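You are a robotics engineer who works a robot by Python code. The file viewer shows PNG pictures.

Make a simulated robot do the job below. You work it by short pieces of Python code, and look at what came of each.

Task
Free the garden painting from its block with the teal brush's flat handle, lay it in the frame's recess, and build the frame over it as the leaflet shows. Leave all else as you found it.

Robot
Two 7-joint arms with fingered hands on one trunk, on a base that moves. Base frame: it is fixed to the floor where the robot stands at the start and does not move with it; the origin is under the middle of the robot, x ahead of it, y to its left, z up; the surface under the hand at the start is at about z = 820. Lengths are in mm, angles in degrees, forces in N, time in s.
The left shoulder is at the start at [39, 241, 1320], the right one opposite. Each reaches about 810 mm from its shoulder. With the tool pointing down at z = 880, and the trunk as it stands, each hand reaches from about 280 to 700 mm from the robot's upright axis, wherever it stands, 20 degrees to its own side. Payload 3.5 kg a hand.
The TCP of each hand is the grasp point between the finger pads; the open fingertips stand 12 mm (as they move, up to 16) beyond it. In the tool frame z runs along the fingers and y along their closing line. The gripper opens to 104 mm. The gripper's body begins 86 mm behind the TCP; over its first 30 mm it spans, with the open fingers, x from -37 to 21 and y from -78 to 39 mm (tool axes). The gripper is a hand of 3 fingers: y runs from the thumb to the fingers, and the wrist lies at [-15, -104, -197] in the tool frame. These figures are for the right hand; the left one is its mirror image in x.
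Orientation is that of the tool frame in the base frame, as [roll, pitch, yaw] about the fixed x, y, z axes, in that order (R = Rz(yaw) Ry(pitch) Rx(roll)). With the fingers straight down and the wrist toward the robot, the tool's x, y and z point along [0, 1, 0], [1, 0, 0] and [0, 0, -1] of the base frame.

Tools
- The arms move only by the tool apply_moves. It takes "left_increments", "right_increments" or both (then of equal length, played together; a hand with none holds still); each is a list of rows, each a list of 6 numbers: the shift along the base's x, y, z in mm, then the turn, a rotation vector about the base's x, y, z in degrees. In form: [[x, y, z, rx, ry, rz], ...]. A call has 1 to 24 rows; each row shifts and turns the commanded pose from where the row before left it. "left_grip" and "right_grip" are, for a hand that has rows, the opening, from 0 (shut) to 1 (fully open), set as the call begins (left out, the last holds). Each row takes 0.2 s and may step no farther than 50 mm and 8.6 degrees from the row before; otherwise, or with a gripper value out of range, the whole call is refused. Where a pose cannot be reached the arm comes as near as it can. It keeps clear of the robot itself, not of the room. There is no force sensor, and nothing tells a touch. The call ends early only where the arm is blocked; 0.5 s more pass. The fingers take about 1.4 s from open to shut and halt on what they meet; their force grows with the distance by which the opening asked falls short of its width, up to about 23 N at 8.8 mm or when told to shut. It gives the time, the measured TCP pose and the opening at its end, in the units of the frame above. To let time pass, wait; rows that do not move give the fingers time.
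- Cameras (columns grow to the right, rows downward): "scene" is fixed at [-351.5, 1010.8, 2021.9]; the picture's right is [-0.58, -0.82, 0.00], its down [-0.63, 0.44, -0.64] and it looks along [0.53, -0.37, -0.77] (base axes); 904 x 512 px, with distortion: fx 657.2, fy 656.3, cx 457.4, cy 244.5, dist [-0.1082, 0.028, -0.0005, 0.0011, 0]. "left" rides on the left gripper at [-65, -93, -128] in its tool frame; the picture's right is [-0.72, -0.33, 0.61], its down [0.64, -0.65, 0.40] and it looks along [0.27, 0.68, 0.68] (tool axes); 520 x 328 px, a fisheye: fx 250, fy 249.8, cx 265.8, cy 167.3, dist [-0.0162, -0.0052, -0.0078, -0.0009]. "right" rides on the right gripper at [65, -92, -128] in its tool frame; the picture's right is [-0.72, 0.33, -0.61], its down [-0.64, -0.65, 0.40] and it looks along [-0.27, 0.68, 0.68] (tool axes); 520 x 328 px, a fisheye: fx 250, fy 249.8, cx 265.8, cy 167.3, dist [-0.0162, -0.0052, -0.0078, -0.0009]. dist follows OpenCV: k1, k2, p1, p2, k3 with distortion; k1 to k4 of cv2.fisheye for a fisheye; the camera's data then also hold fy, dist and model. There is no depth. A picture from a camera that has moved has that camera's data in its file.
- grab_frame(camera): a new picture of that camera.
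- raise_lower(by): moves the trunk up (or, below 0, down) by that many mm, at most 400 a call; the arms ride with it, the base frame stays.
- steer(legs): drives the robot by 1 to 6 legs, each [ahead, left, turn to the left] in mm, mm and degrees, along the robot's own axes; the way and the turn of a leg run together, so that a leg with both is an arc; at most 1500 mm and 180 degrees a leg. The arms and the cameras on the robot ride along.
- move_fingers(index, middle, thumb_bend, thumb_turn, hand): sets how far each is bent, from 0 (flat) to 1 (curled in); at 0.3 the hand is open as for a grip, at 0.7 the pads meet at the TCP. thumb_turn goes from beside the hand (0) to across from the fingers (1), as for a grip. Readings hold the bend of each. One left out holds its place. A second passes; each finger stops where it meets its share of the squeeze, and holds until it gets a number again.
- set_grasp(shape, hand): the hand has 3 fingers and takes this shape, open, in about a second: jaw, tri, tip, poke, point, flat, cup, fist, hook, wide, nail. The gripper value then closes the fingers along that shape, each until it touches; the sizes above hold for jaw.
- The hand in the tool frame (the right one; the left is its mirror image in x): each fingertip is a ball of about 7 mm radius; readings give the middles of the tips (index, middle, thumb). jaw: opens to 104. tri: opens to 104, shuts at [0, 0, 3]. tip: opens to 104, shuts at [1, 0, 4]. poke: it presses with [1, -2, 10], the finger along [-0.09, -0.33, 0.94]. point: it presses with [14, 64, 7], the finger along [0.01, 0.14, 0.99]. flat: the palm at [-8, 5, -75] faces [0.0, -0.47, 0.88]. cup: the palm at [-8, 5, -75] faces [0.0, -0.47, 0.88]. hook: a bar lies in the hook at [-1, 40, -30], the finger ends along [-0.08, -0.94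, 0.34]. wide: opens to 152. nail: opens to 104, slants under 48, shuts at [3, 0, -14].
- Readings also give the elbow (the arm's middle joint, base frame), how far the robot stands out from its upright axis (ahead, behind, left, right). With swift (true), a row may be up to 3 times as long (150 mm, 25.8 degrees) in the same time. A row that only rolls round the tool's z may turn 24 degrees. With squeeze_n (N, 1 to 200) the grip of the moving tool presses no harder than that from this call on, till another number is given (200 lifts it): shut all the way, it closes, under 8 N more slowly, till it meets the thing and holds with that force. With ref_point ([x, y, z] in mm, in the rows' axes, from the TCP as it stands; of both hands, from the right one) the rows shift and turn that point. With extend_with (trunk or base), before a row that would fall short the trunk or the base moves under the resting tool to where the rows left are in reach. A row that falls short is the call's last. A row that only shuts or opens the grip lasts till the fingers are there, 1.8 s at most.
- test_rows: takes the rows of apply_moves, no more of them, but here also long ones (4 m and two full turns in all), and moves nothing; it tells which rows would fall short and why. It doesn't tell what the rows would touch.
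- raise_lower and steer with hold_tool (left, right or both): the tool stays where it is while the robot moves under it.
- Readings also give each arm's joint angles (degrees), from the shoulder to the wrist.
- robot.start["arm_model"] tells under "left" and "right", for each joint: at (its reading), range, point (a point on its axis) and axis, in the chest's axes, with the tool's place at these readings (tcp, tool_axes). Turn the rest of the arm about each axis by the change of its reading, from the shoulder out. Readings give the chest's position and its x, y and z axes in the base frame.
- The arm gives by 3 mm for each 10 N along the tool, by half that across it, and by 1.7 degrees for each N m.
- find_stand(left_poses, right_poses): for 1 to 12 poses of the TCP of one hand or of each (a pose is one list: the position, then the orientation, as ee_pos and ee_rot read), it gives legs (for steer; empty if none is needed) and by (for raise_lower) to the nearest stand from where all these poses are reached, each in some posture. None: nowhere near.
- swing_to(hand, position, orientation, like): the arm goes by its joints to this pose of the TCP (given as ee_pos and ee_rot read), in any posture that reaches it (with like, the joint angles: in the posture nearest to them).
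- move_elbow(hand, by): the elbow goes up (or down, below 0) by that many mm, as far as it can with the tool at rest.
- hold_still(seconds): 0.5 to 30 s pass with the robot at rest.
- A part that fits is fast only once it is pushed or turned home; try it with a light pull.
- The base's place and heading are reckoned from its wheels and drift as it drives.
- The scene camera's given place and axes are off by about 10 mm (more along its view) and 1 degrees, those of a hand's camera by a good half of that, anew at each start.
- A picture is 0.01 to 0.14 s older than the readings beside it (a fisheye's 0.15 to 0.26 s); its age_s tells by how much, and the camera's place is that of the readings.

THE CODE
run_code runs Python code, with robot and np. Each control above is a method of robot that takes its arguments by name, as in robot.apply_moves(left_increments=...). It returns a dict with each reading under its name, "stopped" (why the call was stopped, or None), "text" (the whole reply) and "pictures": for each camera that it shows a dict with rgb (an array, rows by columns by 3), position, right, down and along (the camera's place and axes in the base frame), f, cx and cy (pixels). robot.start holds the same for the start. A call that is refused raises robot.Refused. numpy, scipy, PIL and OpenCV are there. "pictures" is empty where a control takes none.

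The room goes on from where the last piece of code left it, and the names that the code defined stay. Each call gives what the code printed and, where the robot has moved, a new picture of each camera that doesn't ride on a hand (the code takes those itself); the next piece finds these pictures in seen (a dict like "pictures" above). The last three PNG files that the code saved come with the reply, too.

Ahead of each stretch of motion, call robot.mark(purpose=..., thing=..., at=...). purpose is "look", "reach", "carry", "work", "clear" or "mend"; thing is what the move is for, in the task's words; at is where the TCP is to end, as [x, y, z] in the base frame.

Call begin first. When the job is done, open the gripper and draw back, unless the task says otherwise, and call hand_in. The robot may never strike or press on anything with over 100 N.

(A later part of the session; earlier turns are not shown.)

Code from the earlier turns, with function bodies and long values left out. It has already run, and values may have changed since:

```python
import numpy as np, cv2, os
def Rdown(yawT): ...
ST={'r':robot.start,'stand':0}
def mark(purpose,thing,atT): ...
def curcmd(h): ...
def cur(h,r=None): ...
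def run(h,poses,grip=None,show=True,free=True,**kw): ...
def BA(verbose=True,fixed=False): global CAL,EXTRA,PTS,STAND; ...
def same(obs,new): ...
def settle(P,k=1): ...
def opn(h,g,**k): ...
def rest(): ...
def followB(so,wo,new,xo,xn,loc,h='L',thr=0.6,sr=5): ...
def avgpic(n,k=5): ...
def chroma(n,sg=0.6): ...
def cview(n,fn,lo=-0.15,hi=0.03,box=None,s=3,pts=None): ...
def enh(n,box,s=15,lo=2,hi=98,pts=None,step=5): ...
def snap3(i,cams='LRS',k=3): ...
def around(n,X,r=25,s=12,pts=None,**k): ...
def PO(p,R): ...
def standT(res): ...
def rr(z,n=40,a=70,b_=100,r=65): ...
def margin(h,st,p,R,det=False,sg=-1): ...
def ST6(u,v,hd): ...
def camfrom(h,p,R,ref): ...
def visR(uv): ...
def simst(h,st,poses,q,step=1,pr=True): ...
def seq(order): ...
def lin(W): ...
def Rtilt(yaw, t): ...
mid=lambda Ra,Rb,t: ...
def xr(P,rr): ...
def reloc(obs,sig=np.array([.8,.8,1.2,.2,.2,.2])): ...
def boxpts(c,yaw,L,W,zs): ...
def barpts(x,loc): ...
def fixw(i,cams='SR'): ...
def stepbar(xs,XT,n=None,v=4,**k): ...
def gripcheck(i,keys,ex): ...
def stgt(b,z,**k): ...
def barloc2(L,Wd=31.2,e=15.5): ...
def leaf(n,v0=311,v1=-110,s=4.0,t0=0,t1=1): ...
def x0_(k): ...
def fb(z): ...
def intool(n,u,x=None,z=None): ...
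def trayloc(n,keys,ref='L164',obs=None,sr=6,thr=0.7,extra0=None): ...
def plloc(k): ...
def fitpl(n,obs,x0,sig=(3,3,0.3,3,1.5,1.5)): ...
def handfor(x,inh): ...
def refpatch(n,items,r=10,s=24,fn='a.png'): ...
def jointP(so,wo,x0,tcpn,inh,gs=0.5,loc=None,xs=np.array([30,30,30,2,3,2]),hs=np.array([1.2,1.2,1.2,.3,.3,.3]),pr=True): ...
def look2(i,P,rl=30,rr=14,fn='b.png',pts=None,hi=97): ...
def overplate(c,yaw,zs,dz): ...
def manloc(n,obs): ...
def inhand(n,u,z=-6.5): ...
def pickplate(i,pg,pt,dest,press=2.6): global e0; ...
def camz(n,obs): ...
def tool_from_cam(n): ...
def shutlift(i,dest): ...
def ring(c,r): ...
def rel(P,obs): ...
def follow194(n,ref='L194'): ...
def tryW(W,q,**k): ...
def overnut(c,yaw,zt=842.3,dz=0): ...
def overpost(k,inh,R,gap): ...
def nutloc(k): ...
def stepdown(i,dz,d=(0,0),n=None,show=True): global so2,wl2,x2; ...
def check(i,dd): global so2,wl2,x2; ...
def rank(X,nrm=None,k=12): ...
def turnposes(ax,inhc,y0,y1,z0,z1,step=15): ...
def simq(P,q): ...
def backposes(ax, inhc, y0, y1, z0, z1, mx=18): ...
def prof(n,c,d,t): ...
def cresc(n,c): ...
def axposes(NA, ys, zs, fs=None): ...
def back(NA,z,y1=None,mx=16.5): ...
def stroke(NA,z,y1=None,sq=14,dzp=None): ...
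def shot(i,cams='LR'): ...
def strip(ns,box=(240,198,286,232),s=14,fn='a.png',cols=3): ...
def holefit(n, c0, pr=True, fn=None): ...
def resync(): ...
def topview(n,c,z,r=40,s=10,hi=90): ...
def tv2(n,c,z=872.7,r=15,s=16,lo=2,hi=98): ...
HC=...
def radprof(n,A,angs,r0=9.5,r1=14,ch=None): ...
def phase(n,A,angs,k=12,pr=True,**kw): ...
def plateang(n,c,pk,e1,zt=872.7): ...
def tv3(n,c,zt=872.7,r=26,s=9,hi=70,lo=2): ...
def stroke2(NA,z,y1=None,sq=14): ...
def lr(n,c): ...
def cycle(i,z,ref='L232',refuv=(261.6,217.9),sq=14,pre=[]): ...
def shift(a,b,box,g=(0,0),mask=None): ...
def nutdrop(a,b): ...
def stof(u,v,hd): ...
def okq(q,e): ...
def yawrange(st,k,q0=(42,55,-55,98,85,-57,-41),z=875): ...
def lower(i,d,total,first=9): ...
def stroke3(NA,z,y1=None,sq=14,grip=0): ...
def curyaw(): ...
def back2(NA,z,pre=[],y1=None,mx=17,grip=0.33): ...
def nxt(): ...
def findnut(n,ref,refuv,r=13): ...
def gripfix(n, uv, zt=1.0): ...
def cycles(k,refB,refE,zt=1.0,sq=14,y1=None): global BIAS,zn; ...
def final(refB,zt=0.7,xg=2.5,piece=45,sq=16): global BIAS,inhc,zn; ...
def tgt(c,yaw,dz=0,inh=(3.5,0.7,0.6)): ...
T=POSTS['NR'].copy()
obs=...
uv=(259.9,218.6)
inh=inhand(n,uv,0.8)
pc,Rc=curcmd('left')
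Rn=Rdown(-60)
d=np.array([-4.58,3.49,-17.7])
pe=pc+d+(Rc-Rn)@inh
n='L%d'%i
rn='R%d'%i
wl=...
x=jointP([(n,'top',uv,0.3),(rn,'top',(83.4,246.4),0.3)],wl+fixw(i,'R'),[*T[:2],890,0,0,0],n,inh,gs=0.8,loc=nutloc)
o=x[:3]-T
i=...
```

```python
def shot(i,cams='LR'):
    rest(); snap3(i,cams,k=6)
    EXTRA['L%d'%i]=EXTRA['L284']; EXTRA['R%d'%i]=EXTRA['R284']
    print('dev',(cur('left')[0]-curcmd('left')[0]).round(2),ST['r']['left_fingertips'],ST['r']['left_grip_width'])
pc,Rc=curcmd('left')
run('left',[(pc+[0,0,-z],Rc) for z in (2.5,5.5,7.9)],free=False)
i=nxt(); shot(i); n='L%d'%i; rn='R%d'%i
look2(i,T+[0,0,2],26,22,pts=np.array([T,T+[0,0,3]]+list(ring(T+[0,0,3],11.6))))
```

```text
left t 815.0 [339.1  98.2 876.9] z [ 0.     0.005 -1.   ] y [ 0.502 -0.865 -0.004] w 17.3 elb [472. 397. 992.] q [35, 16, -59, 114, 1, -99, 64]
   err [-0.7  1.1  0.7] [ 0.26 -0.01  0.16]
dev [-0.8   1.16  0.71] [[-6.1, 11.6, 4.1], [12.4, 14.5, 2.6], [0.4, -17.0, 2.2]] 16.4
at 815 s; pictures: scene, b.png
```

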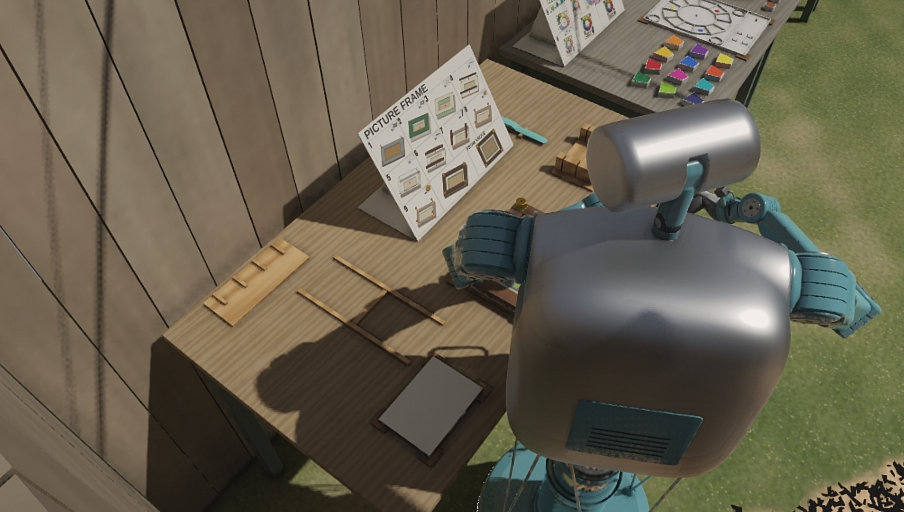

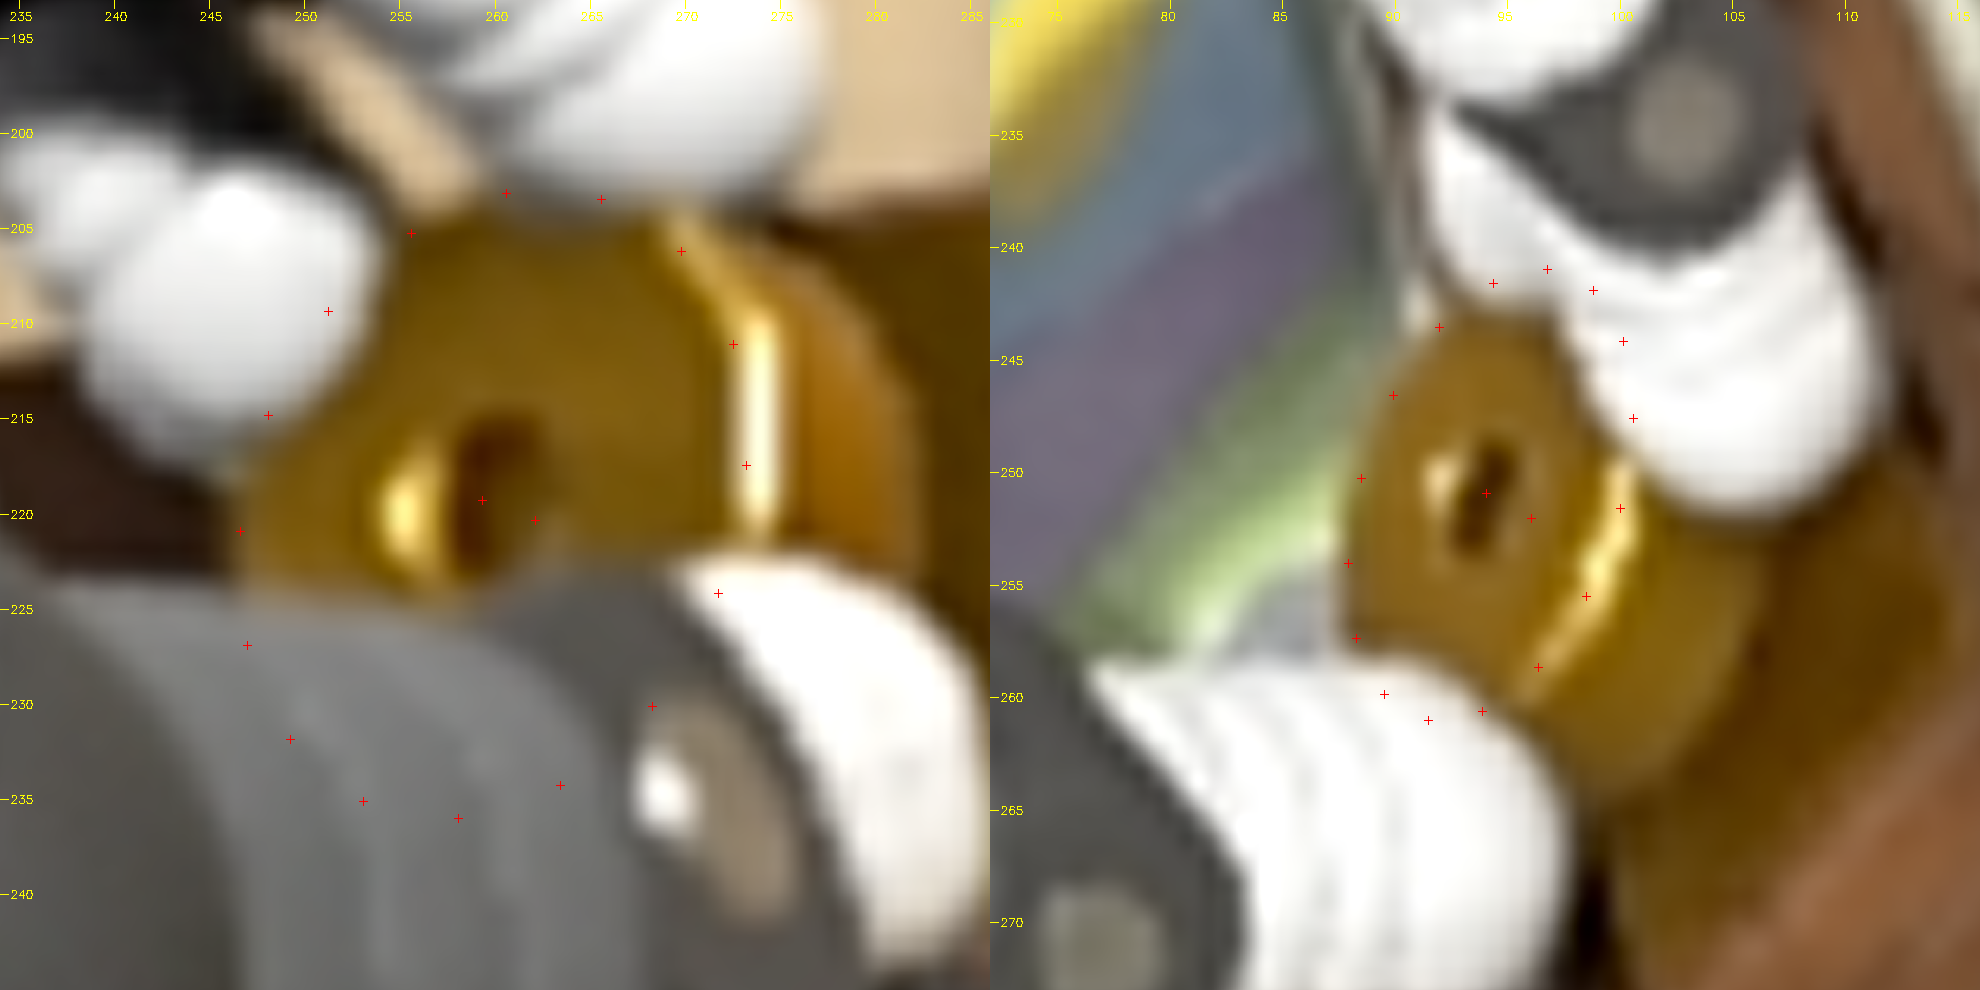

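```python
pc,Rc=curcmd('left'); inh=inhand(n,(259.0,219.4),0.4); print(inh)
inhc=np.array([4.2,0.2,0]); ax=(pc+Rc@inhc)[:2]; print(ax,T,pc)
NA=dict(ax0=ax,ax1=(ax+T[:2])/2,ya=-60,yb=-236,dz=0.3); BIAS=np.zeros(3)
zn=stroke3(NA,pc[2],grip=None)
i=nxt(); shot(i); n='L%d'%i; rn='R%d'%i
look2(i,T+[0,0,2],30,26,pts=np.array([T,T+[0,0,3]]+list(ring(T+[0,0,3],11.6))))
```

```text
[ 4.72791446 -0.19020501  0.4       ]
[343.53480405  99.04506033] [343.25599214 100.51883667 872.7       ] [339.79749735  97.11826541 876.1695516 ]
left t 820.2 [347.9 104.7 876.7] z [-0.004  0.    -1.   ] y [-0.563  0.826  0.003] w 15.4 elb [ 477.  272. 1118.] q [70, 7, -77, 58, 95, -104, -121]
   err [0.9 2.8 0.7] [0.01 0.24 0.3 ]
dev [0.59 2.84 0.78] [[-6.1, 11.6, 4.1], [11.0, 14.9, 4.2], [-0.5, -16.1, 2.4]] 15.3
at 821 s; pictures: scene, b.png
```

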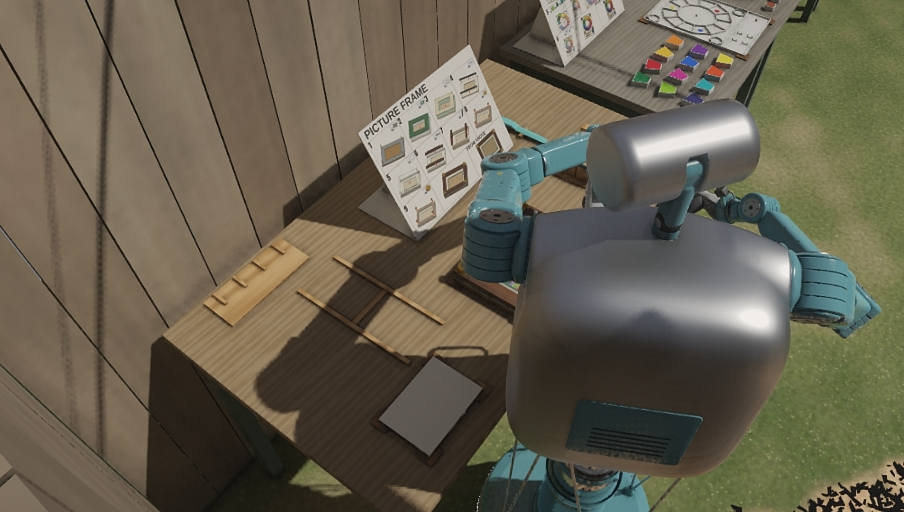

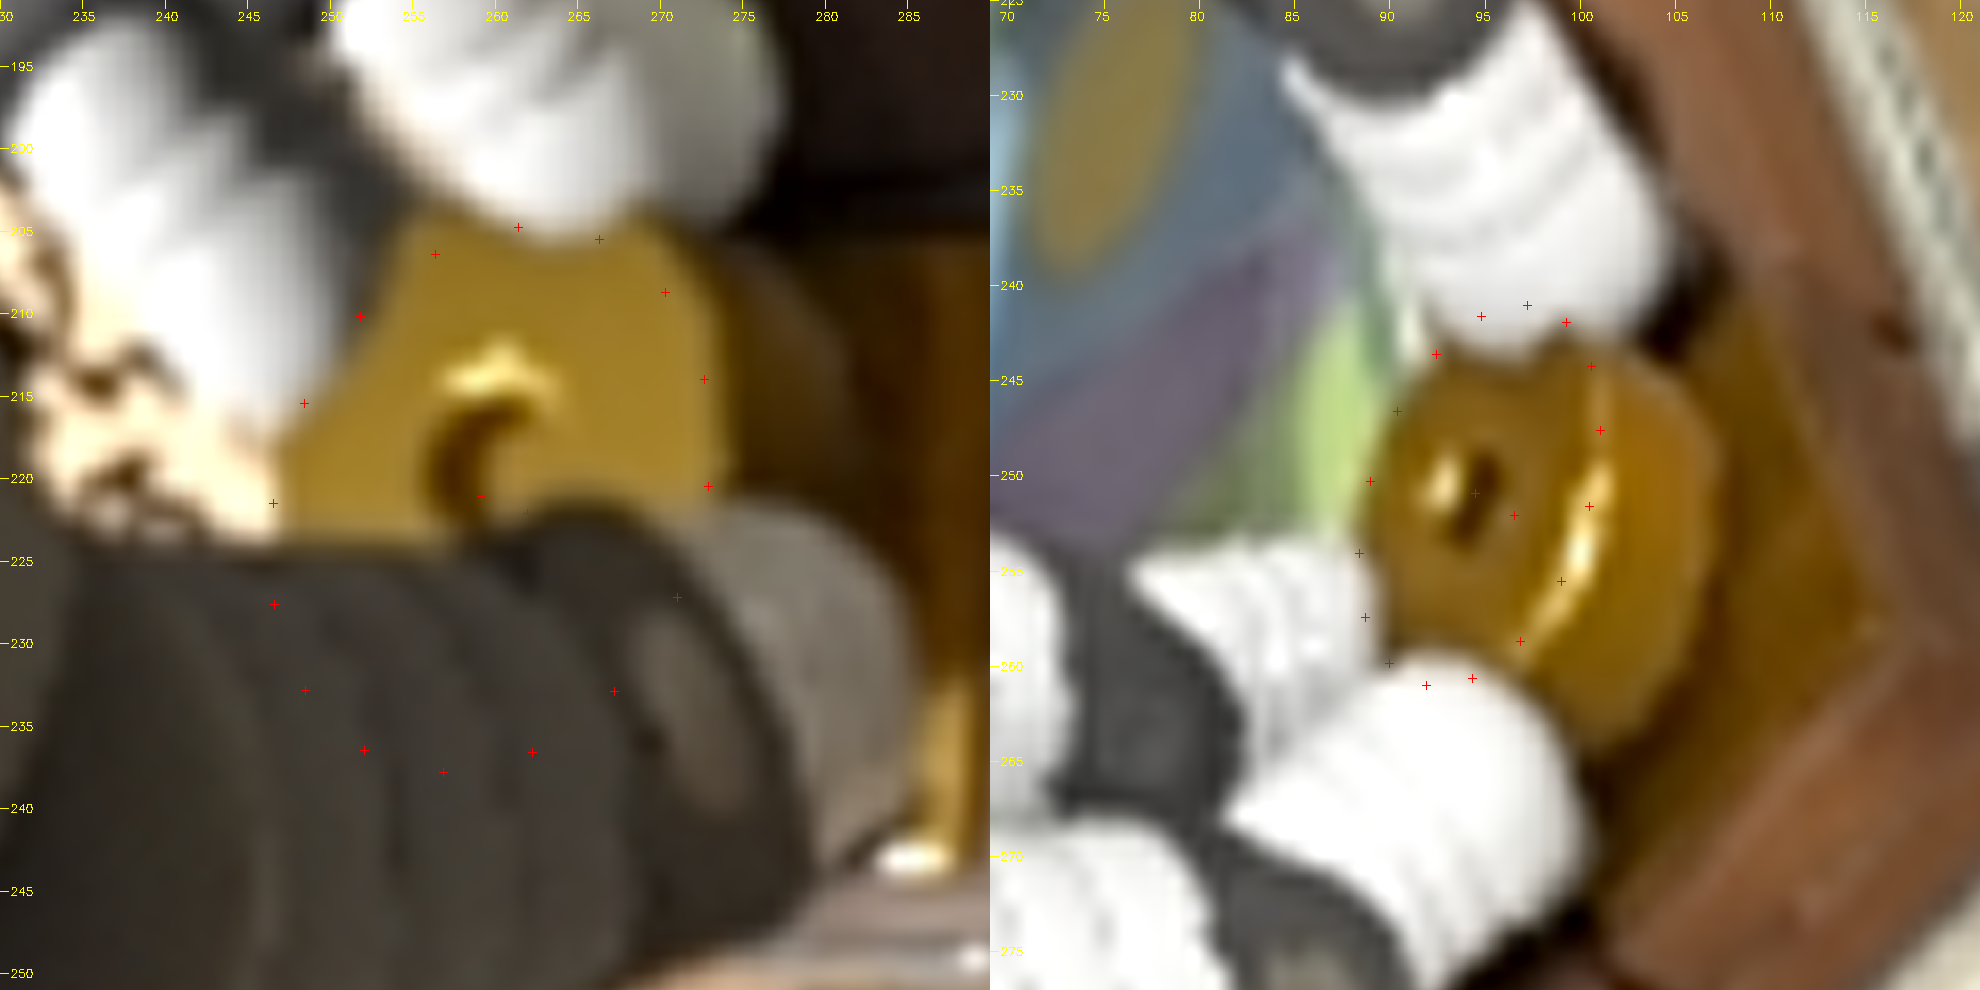

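```python
refE=(n,(259.3,218.9)); NA['ax1']=NA['ax1']+[0.5,0.8]
zn=877.5
back2(NA,zn,pre=[np.array([0,0,1.2])]); i=nxt(); shot(i); n='L%d'%i; rn='R%d'%i
look2(i,T+[0,0,2],30,26,pts=np.array([T,T+[0,0,3]]+list(ring(T+[0,0,3],11.6))))
```

```text
left t 823.8 [340.2  98.1 878.1] z [-0.003  0.001 -1.   ] y [ 0.501 -0.866 -0.002] w 34.9 elb [ 482.  397. 1000.] q [38, 18, -62, 114, 3, -98, 67]
   err [0.4 1.  0.6] [0.03 0.15 0.05]
dev [0.56 0.83 0.75] [[-6.4, 24.2, 4.3], [11.6, 23.5, 4.5], [-0.1, -24.0, 3.4]] 34.9
at 824 s; pictures: scene, b.png
```

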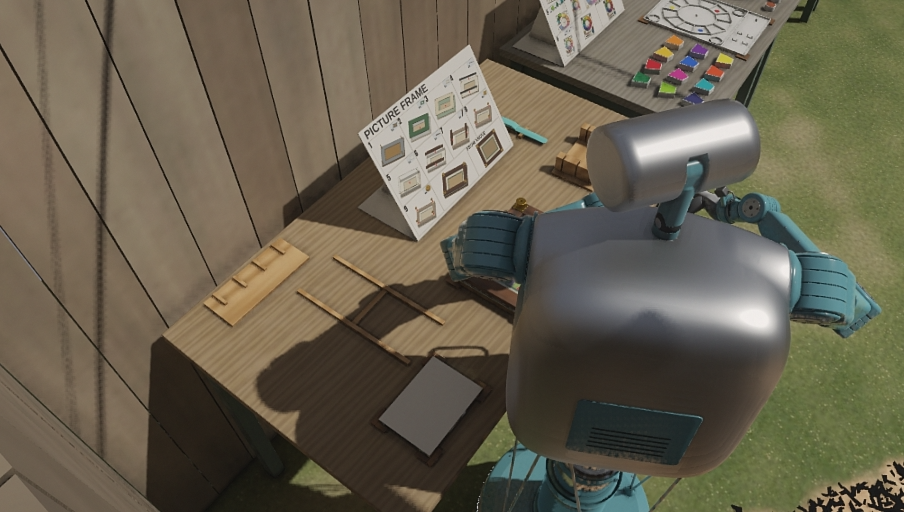

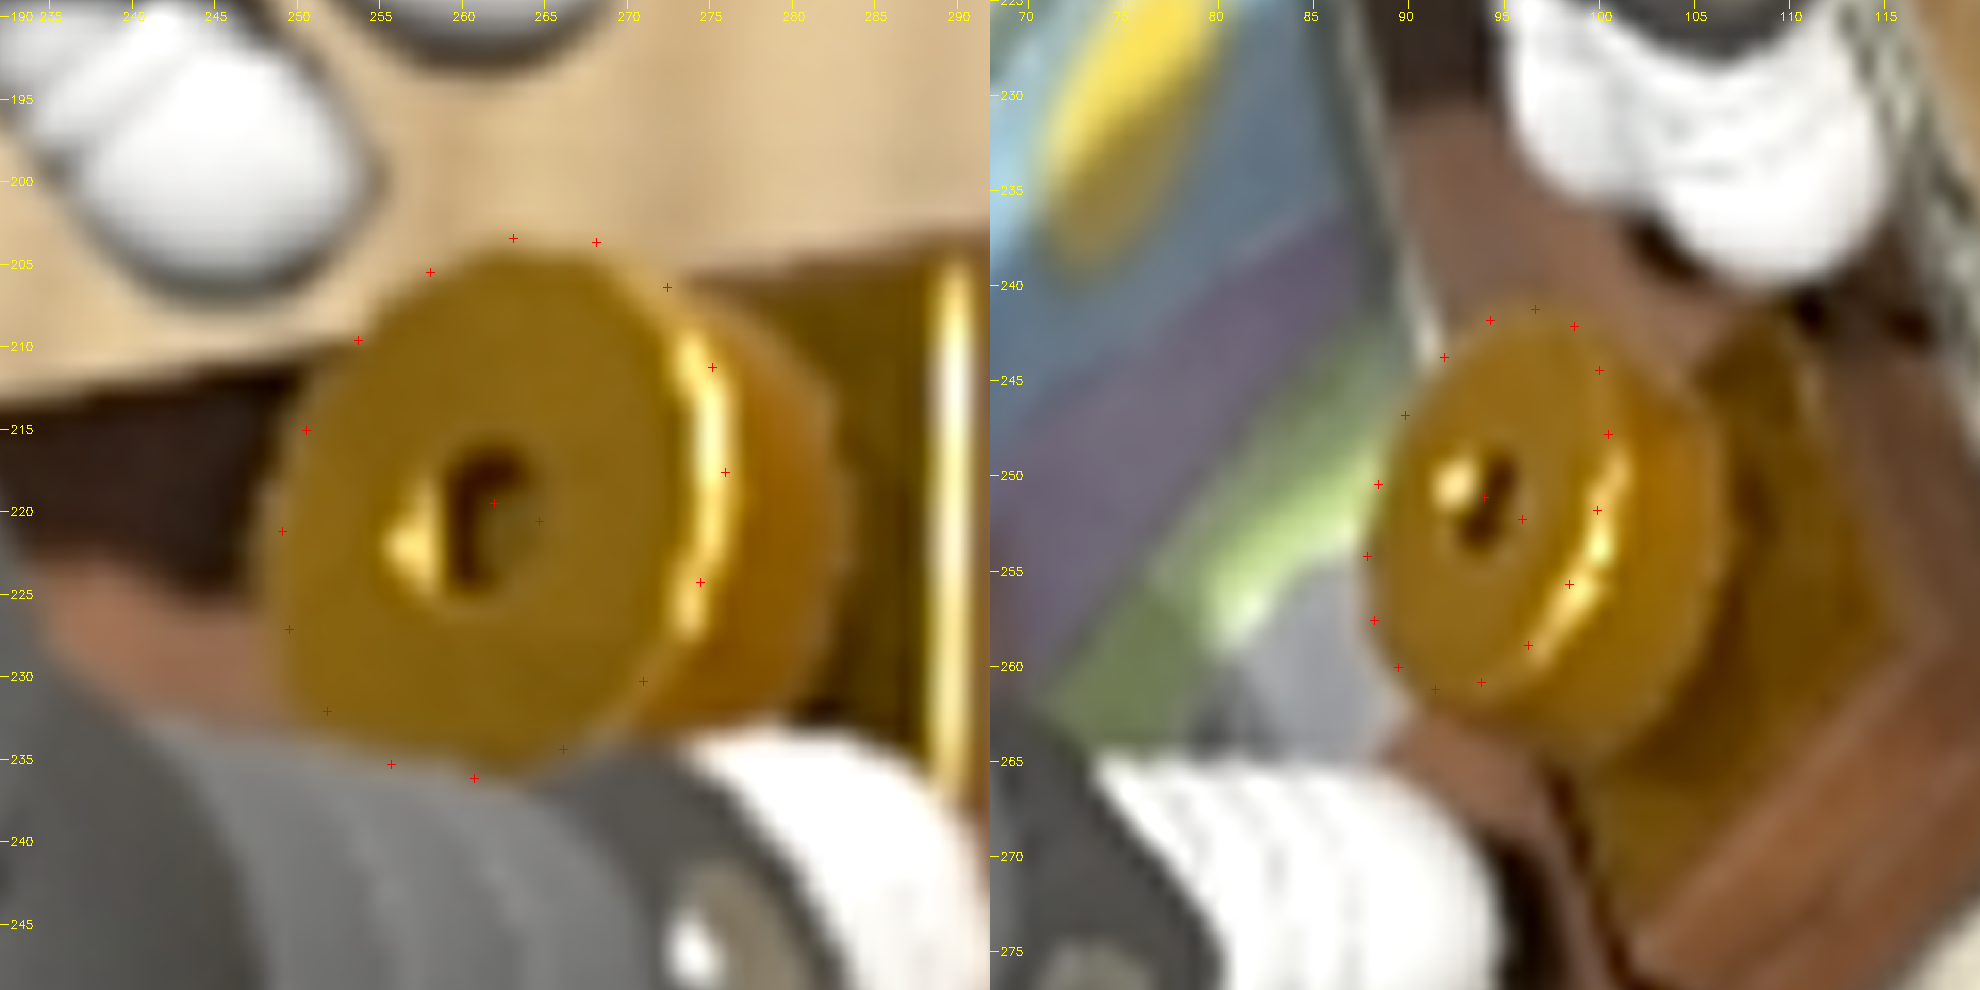

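```python
refB=(n,(261.4,220.6)); S_NR=[i]
out=cycles(3,refB,refE,zt=1.0); S_NR+=out
strip(['L%d'%k for k in out],box=(236,196,296,240),s=11,fn='a.png',cols=3)
strip(['R%d'%k for k in out],box=(76,232,124,278),s=13,fn='b.png',cols=3)
```

```text
L288 grip (261.5, 220.5) 1.0 [ 5.1 -0.4  3.6] fix [ 0.5  0.9 -2.6]
left t 829.3 [347.4 104.9 875.5] z [-0.     0.004 -1.   ] y [-0.557  0.83   0.004] w 17.0 elb [ 481.  272. 1119.] q [71, 7, -79, 57, 97, -103, -121]
   err [-0.3  1.5  0.8] [ 0.25  0.03 -0.15]
dev [0.35 1.55 0.63] [[-6.7, 12.2, 2.7], [12.1, 15.2, 3.3], [-0.4, -16.0, 2.0]] 17.0
L289 end (258.5, 219.25) 0.95
left t 832.9 [339.9  97.7 875.5] z [-0.001 -0.001 -1.   ] y [ 0.503 -0.864  0.   ] w 35.7 elb [ 491.  392. 1006.] q [40, 19, -65, 114, 4, -98, 70]
   err [-0.2 -0.   1.1] [-0.05  0.04  0.19]
dev [0.34 0.06 1.09] [[-6.0, 24.9, 3.9], [11.7, 24.3, 4.0], [-0.2, -24.6, 3.1]] 35.7
L290 grip (259.5, 219.25) 0.87 [ 5.7 -0.2  1.7] fix [ 1.1  1.1 -0.7]
left t 838.5 [348.6 103.6 875.1] z [ 0.001  0.003 -1.   ] y [-0.558  0.83   0.001] w 17.6 elb [ 480.  268. 1124.] q [72, 8, -82, 57, 99, -102, -121]
   err [ 0.2 -0.4  1.6] [ 0.15 -0.07 -0.11]
dev [ 0.09 -0.28  1.58] [[-5.8, 12.3, 3.6], [11.1, 16.1, 3.8], [-0.2, -17.4, 3.6]] 17.6
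L291 end (257.25, 218.75) 0.85
left t 842.2 [342.   99.9 874.9] z [ 0.001  0.004 -1.   ] y [ 0.503 -0.864 -0.003] w 34.5 elb [ 498.  389. 1012.] q [42, 20, -67, 114, 6, -98, 72]
   err [1.2 1.6 1.7] [ 0.2  -0.04  0.19]
dev [0.61 1.27 2.09] [[-5.5, 24.4, 3.7], [12.1, 24.1, 4.1], [-0.4, -24.5, 3.2]] 34.5
L292 grip (260.0, 216.75) 0.84 [3.1 0.5 0.9] fix [-0.8 -0.8  0.1]
left t 848.4 [348.7 105.  874.3] z [-0.004 -0.003 -1.   ] y [-0.562  0.827  0.   ] w 13.3 elb [ 485.  267. 1127.] q [73, 8, -85, 58, 102, -100, -121]
   err [0.8 1.5 1.1] [-0.16  0.25  0.18]
dev [1.04 1.58 1.49] [[-6.3, 11.3, 4.5], [11.8, 14.8, 4.8], [-1.8, -16.0, 2.6]] 13.3
L293 end (256.75, 220.0) 0.89
left t 852.1 [340.5  97.4 875.2] z [-0.001 -0.001 -1.   ] y [ 0.499 -0.866  0.   ] w 35.3 elb [ 508.  380. 1021.] q [45, 21, -71, 114, 9, -97, 76]
   err [ 0.3 -0.5  2.3] [-0.05  0.04 -0.04]
dev [-0.05  1.    2.39] [[-6.3, 24.8, 3.9], [11.0, 23.8, 3.6], [0.8, -25.6, 3.2]] 35.3
Traceback (most recent call last):
  File "code566", line 4, in <module>
    strip(['R%d'%k for k in out],box=(76,232,124,278),s=13,fn='b.png',cols=3)
    ~~~~~^^^^^^^^^^^^^^^^^^^^^^^^^^^^^^^^^^^^^^^^^^^^^^^^^^^^^^^^^^^^^^^^^^^^
  File "code474", line 29, in strip
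    ims=[enh(n,box,s=s) for n in ns]
         ~~~^^^^^^^^^^^
  File "code302", line 5, in enh
    I=PICS[n].get('avg'); I=PICS[n]['rgb'].astype('f4') if I is None else I
      ~~~~^^^
KeyError: 'R289'
at 853 s; pictures: scene, a.png
```

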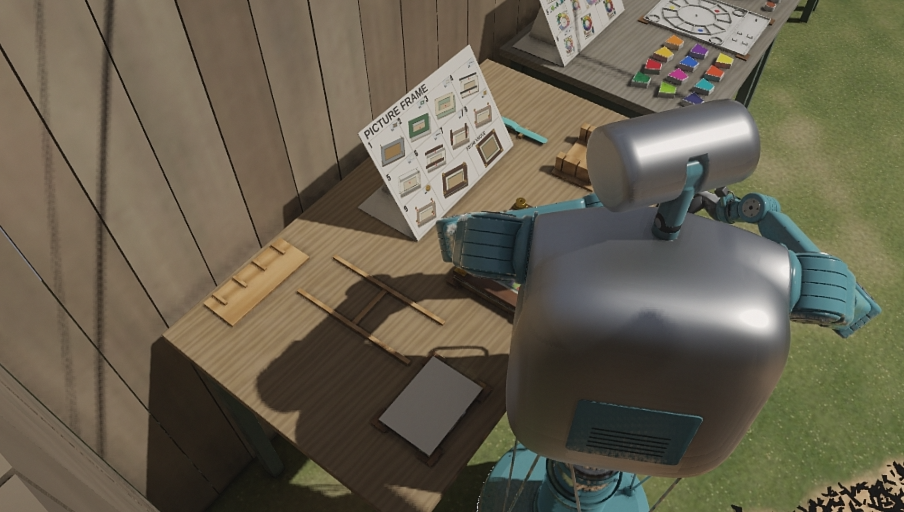

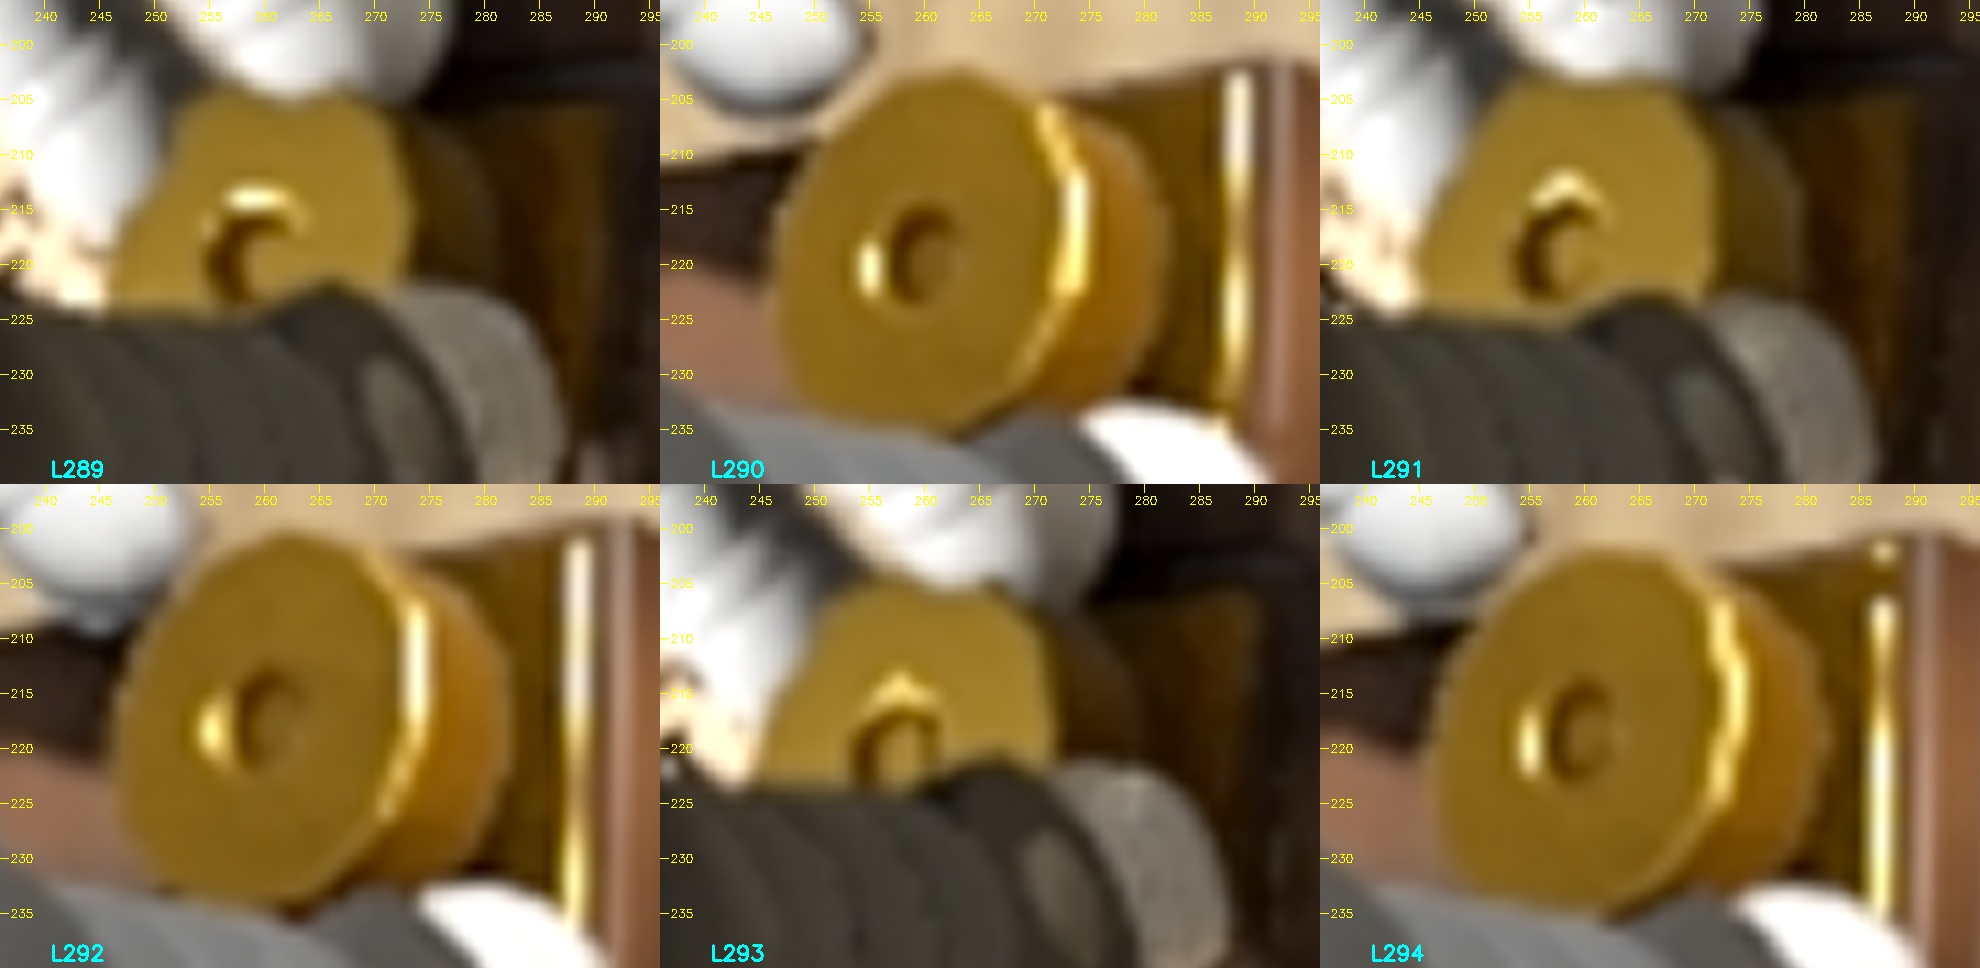

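```python
n='L294'; uv,sc=findnut(n,*refB); print(uv,sc); refB=(n,uv); refE=('L293',HC['L293']); NA['dz']=1.0
out=cycles(2,refB,refE,zt=1.2); S_NR+=out
strip(['L%d'%k for k in out],box=(236,196,296,240),s=11,fn='a.png',cols=2)
strip(['R%d'%k for k in [294]+out[1::2]],box=(76,232,124,278),s=13,fn='b.png',cols=3)
```

```text
(259.5, 218.5) 0.8104246258735657
L294 grip (259.5, 218.5) 1.0 [4.9 0.  1.5] fix [ 0.5  0.5 -0.3]
left t 858.5 [349.5 105.5 873.8] z [-0.001  0.006 -1.   ] y [-0.557  0.831  0.006] w 14.4 elb [ 484.  267. 1134.] q [74, 8, -86, 57, 103, -100, -122]
   err [1.3 1.7 0.8] [ 0.36  0.07 -0.16]
dev [1.34 1.66 0.77] [[-6.3, 10.4, 4.3], [11.0, 16.0, 4.1], [0.5, -15.2, 3.0]] 14.0
L295 end (255.5, 220.0) 0.95
left t 862.1 [341.2  98.8 872.7] z [-0.001  0.001 -1.   ] y [ 0.501 -0.866 -0.001] w 37.0 elb [ 514.  374. 1028.] q [47, 22, -73, 114, 10, -96, 78]
   err [0.7 0.6 0.7] [0.07 0.05 0.05]
dev [0.58 1.   0.33] [[-5.5, 25.2, 3.5], [11.2, 23.4, 4.2], [0.0, -24.8, 2.6]] 37.0
L296 grip (258.25, 218.0) 0.9 [ 4.8  0.3 -0.2] fix [0.6 0.2 1.4]
left t 867.6 [349.6 105.1 873.3] z [-0.003  0.002 -1.   ] y [-0.555  0.832  0.004] w 17.9 elb [ 488.  266. 1134.] q [75, 8, -88, 58, 105, -98, -122]
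   err [ 1.1  1.1 -0.7] [ 0.13  0.19 -0.31]
dev [ 1.15  1.22 -0.53] [[-6.0, 12.7, 4.7], [12.1, 15.4, 2.6], [-0.4, -14.7, 2.4]] 18.0
L297 end (257.5, 219.5) 0.88
left t 871.2 [342.6  99.1 873.8] z [ 0.     0.004 -1.   ] y [ 0.501 -0.865 -0.003] w 34.5 elb [ 522.  370. 1041.] q [51, 23, -77, 114, 13, -96, 82]
   err [1.7 0.8 0.8] [ 0.21 -0.02  0.08]
dev [1.66 0.98 0.81] [[-5.7, 24.0, 4.6], [11.3, 24.5, 4.4], [0.9, -25.1, 3.2]] 34.5
at 872 s; pictures: scene, a.png, b.png
```

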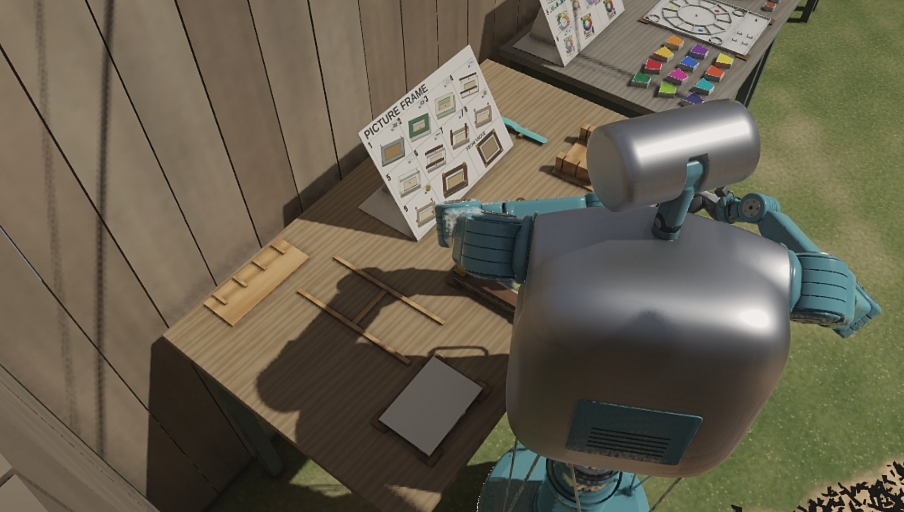

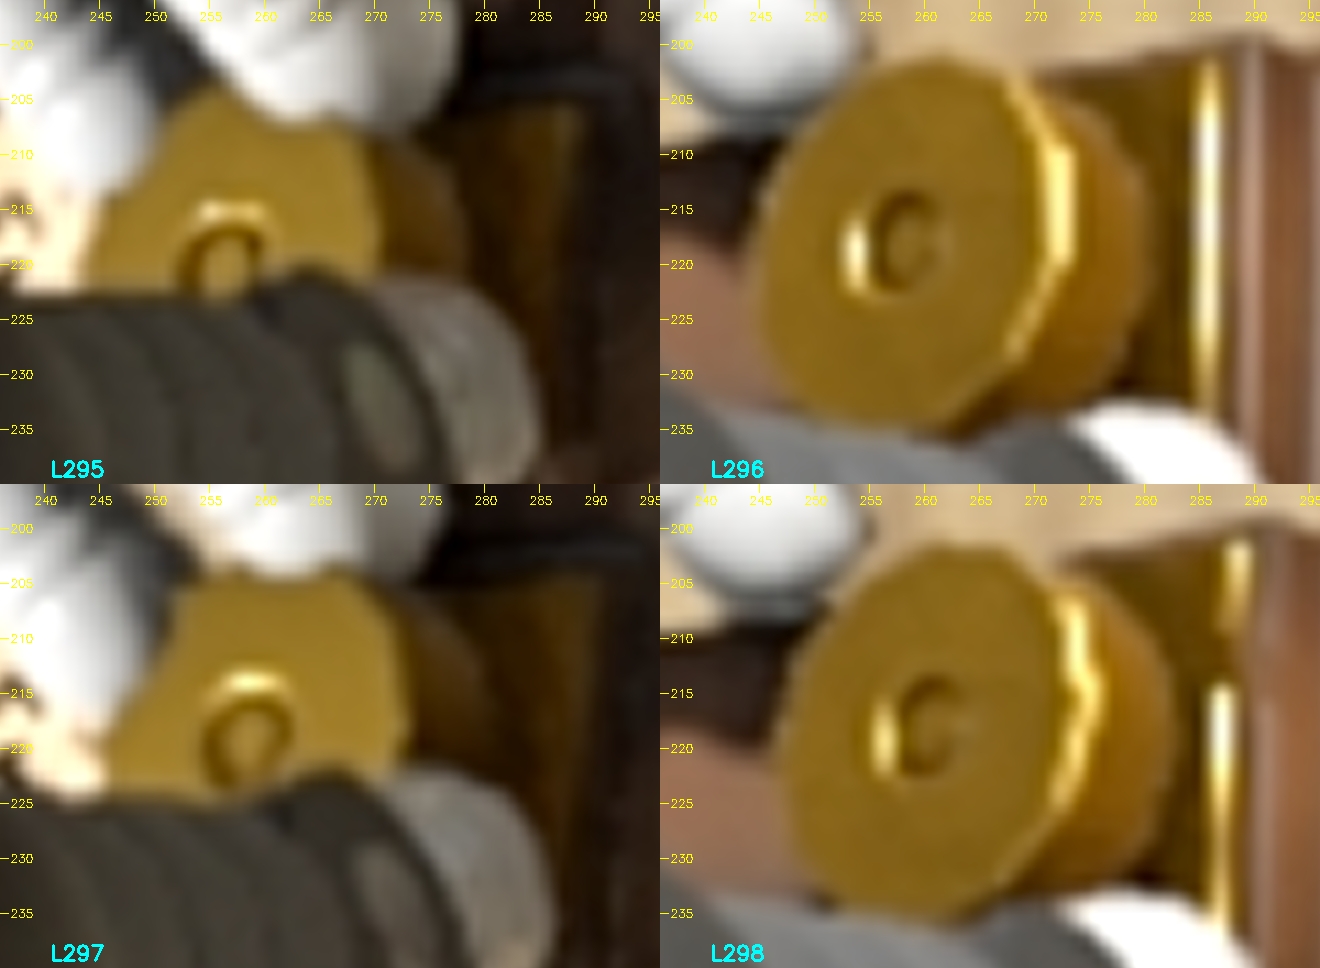

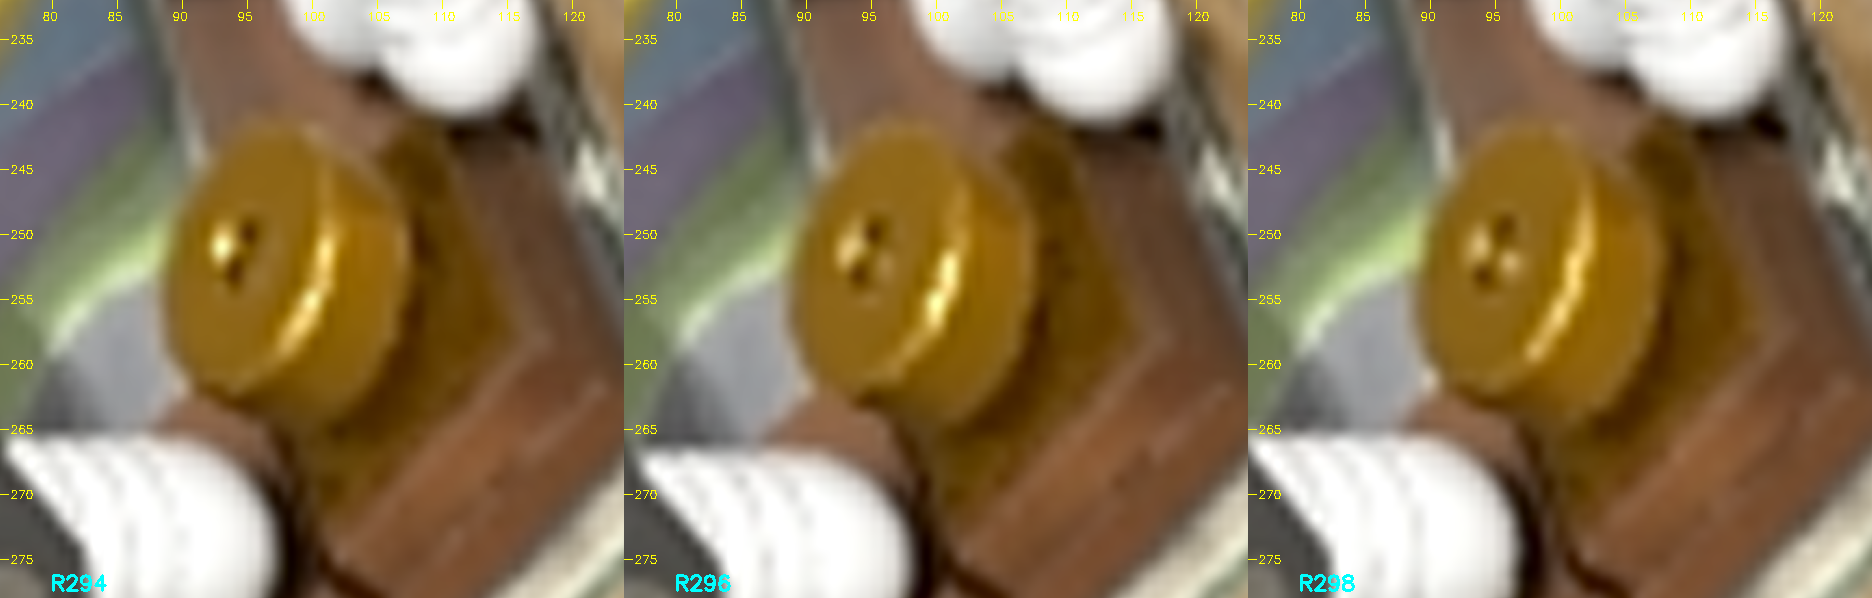

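```python
n='L298'; uv,sc=findnut(n,*refB); print(uv,sc); refB=(n,uv); refE=('L297',HC['L297'])
out=cycles(2,refB,refE,zt=1.4); S_NR+=out
strip(['L%d'%k for k in out],box=(236,196,296,240),s=11,fn='a.png',cols=2)
strip(['R%d'%k for k in [298]+out[1::2]],box=(76,232,124,278),s=13,fn='b.png',cols=3)
```

```text
(260.5, 218.0) 0.9309697151184082
L298 grip (260.5, 218.0) 1.0 [3.1 0.4 1.7] fix [-0.9 -0.7 -0.3]
left t 877.6 [349.7 106.4 872.6] z [-0.     0.003 -1.   ] y [-0.56   0.829  0.002] w 12.5 elb [ 485.  263. 1143.] q [77, 8, -92, 58, 108, -96, -123]
   err [ 1.7  2.9 -0.6] [0.14 0.02 0.05]
dev [ 2.13  2.63 -0.5 ] [[-5.5, 8.9, 4.4], [10.3, 15.2, 4.8], [-0.3, -16.2, 3.6]] 12.5
L299 end (255.5, 220.5) 0.84
left t 881.5 [341.8  98.2 873. ] z [-0.002  0.001 -1.   ] y [ 0.497 -0.868 -0.002] w 34.4 elb [ 525.  364. 1045.] q [51, 23, -77, 114, 13, -95, 82]
   err [1.5 0.3 0.9] [ 0.07  0.1  -0.2 ]
dev [1.25 0.75 0.7 ] [[-5.9, 23.3, 3.6], [10.6, 24.0, 3.7], [0.4, -25.1, 3.0]] 34.4
L300 grip (259.0, 219.0) 0.9 [4.7 0.1 1.5] fix [ 0.4  0.3 -0.1]
left t 888.0 [350.3 105.4 872.5] z [-0.004  0.003 -1.   ] y [-0.559  0.829  0.005] w 14.5 elb [ 487.  265. 1143.] q [77, 8, -92, 57, 108, -96, -123]
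   err [ 2.   1.7 -0.1] [ 0.17  0.21 -0.05]
dev [ 2.08  1.79 -0.1 ] [[-5.9, 10.8, 4.0], [11.0, 14.9, 3.8], [-0.1, -16.0, 3.0]] 14.5
L301 end (255.0, 219.5) 0.91
left t 891.6 [341.9  99.2 871.9] z [-0.007 -0.002 -1.   ] y [ 0.497 -0.868 -0.002] w 34.8 elb [ 529.  365. 1045.] q [52, 24, -78, 114, 14, -94, 83]
   err [1.3 1.1 0.3] [-0.09  0.39 -0.22]
dev [1.1  1.36 0.05] [[-5.8, 23.7, 4.9], [10.6, 23.8, 3.7], [-0.3, -26.2, 2.6]] 34.8
at 892 s; pictures: scene, a.png, b.png
```

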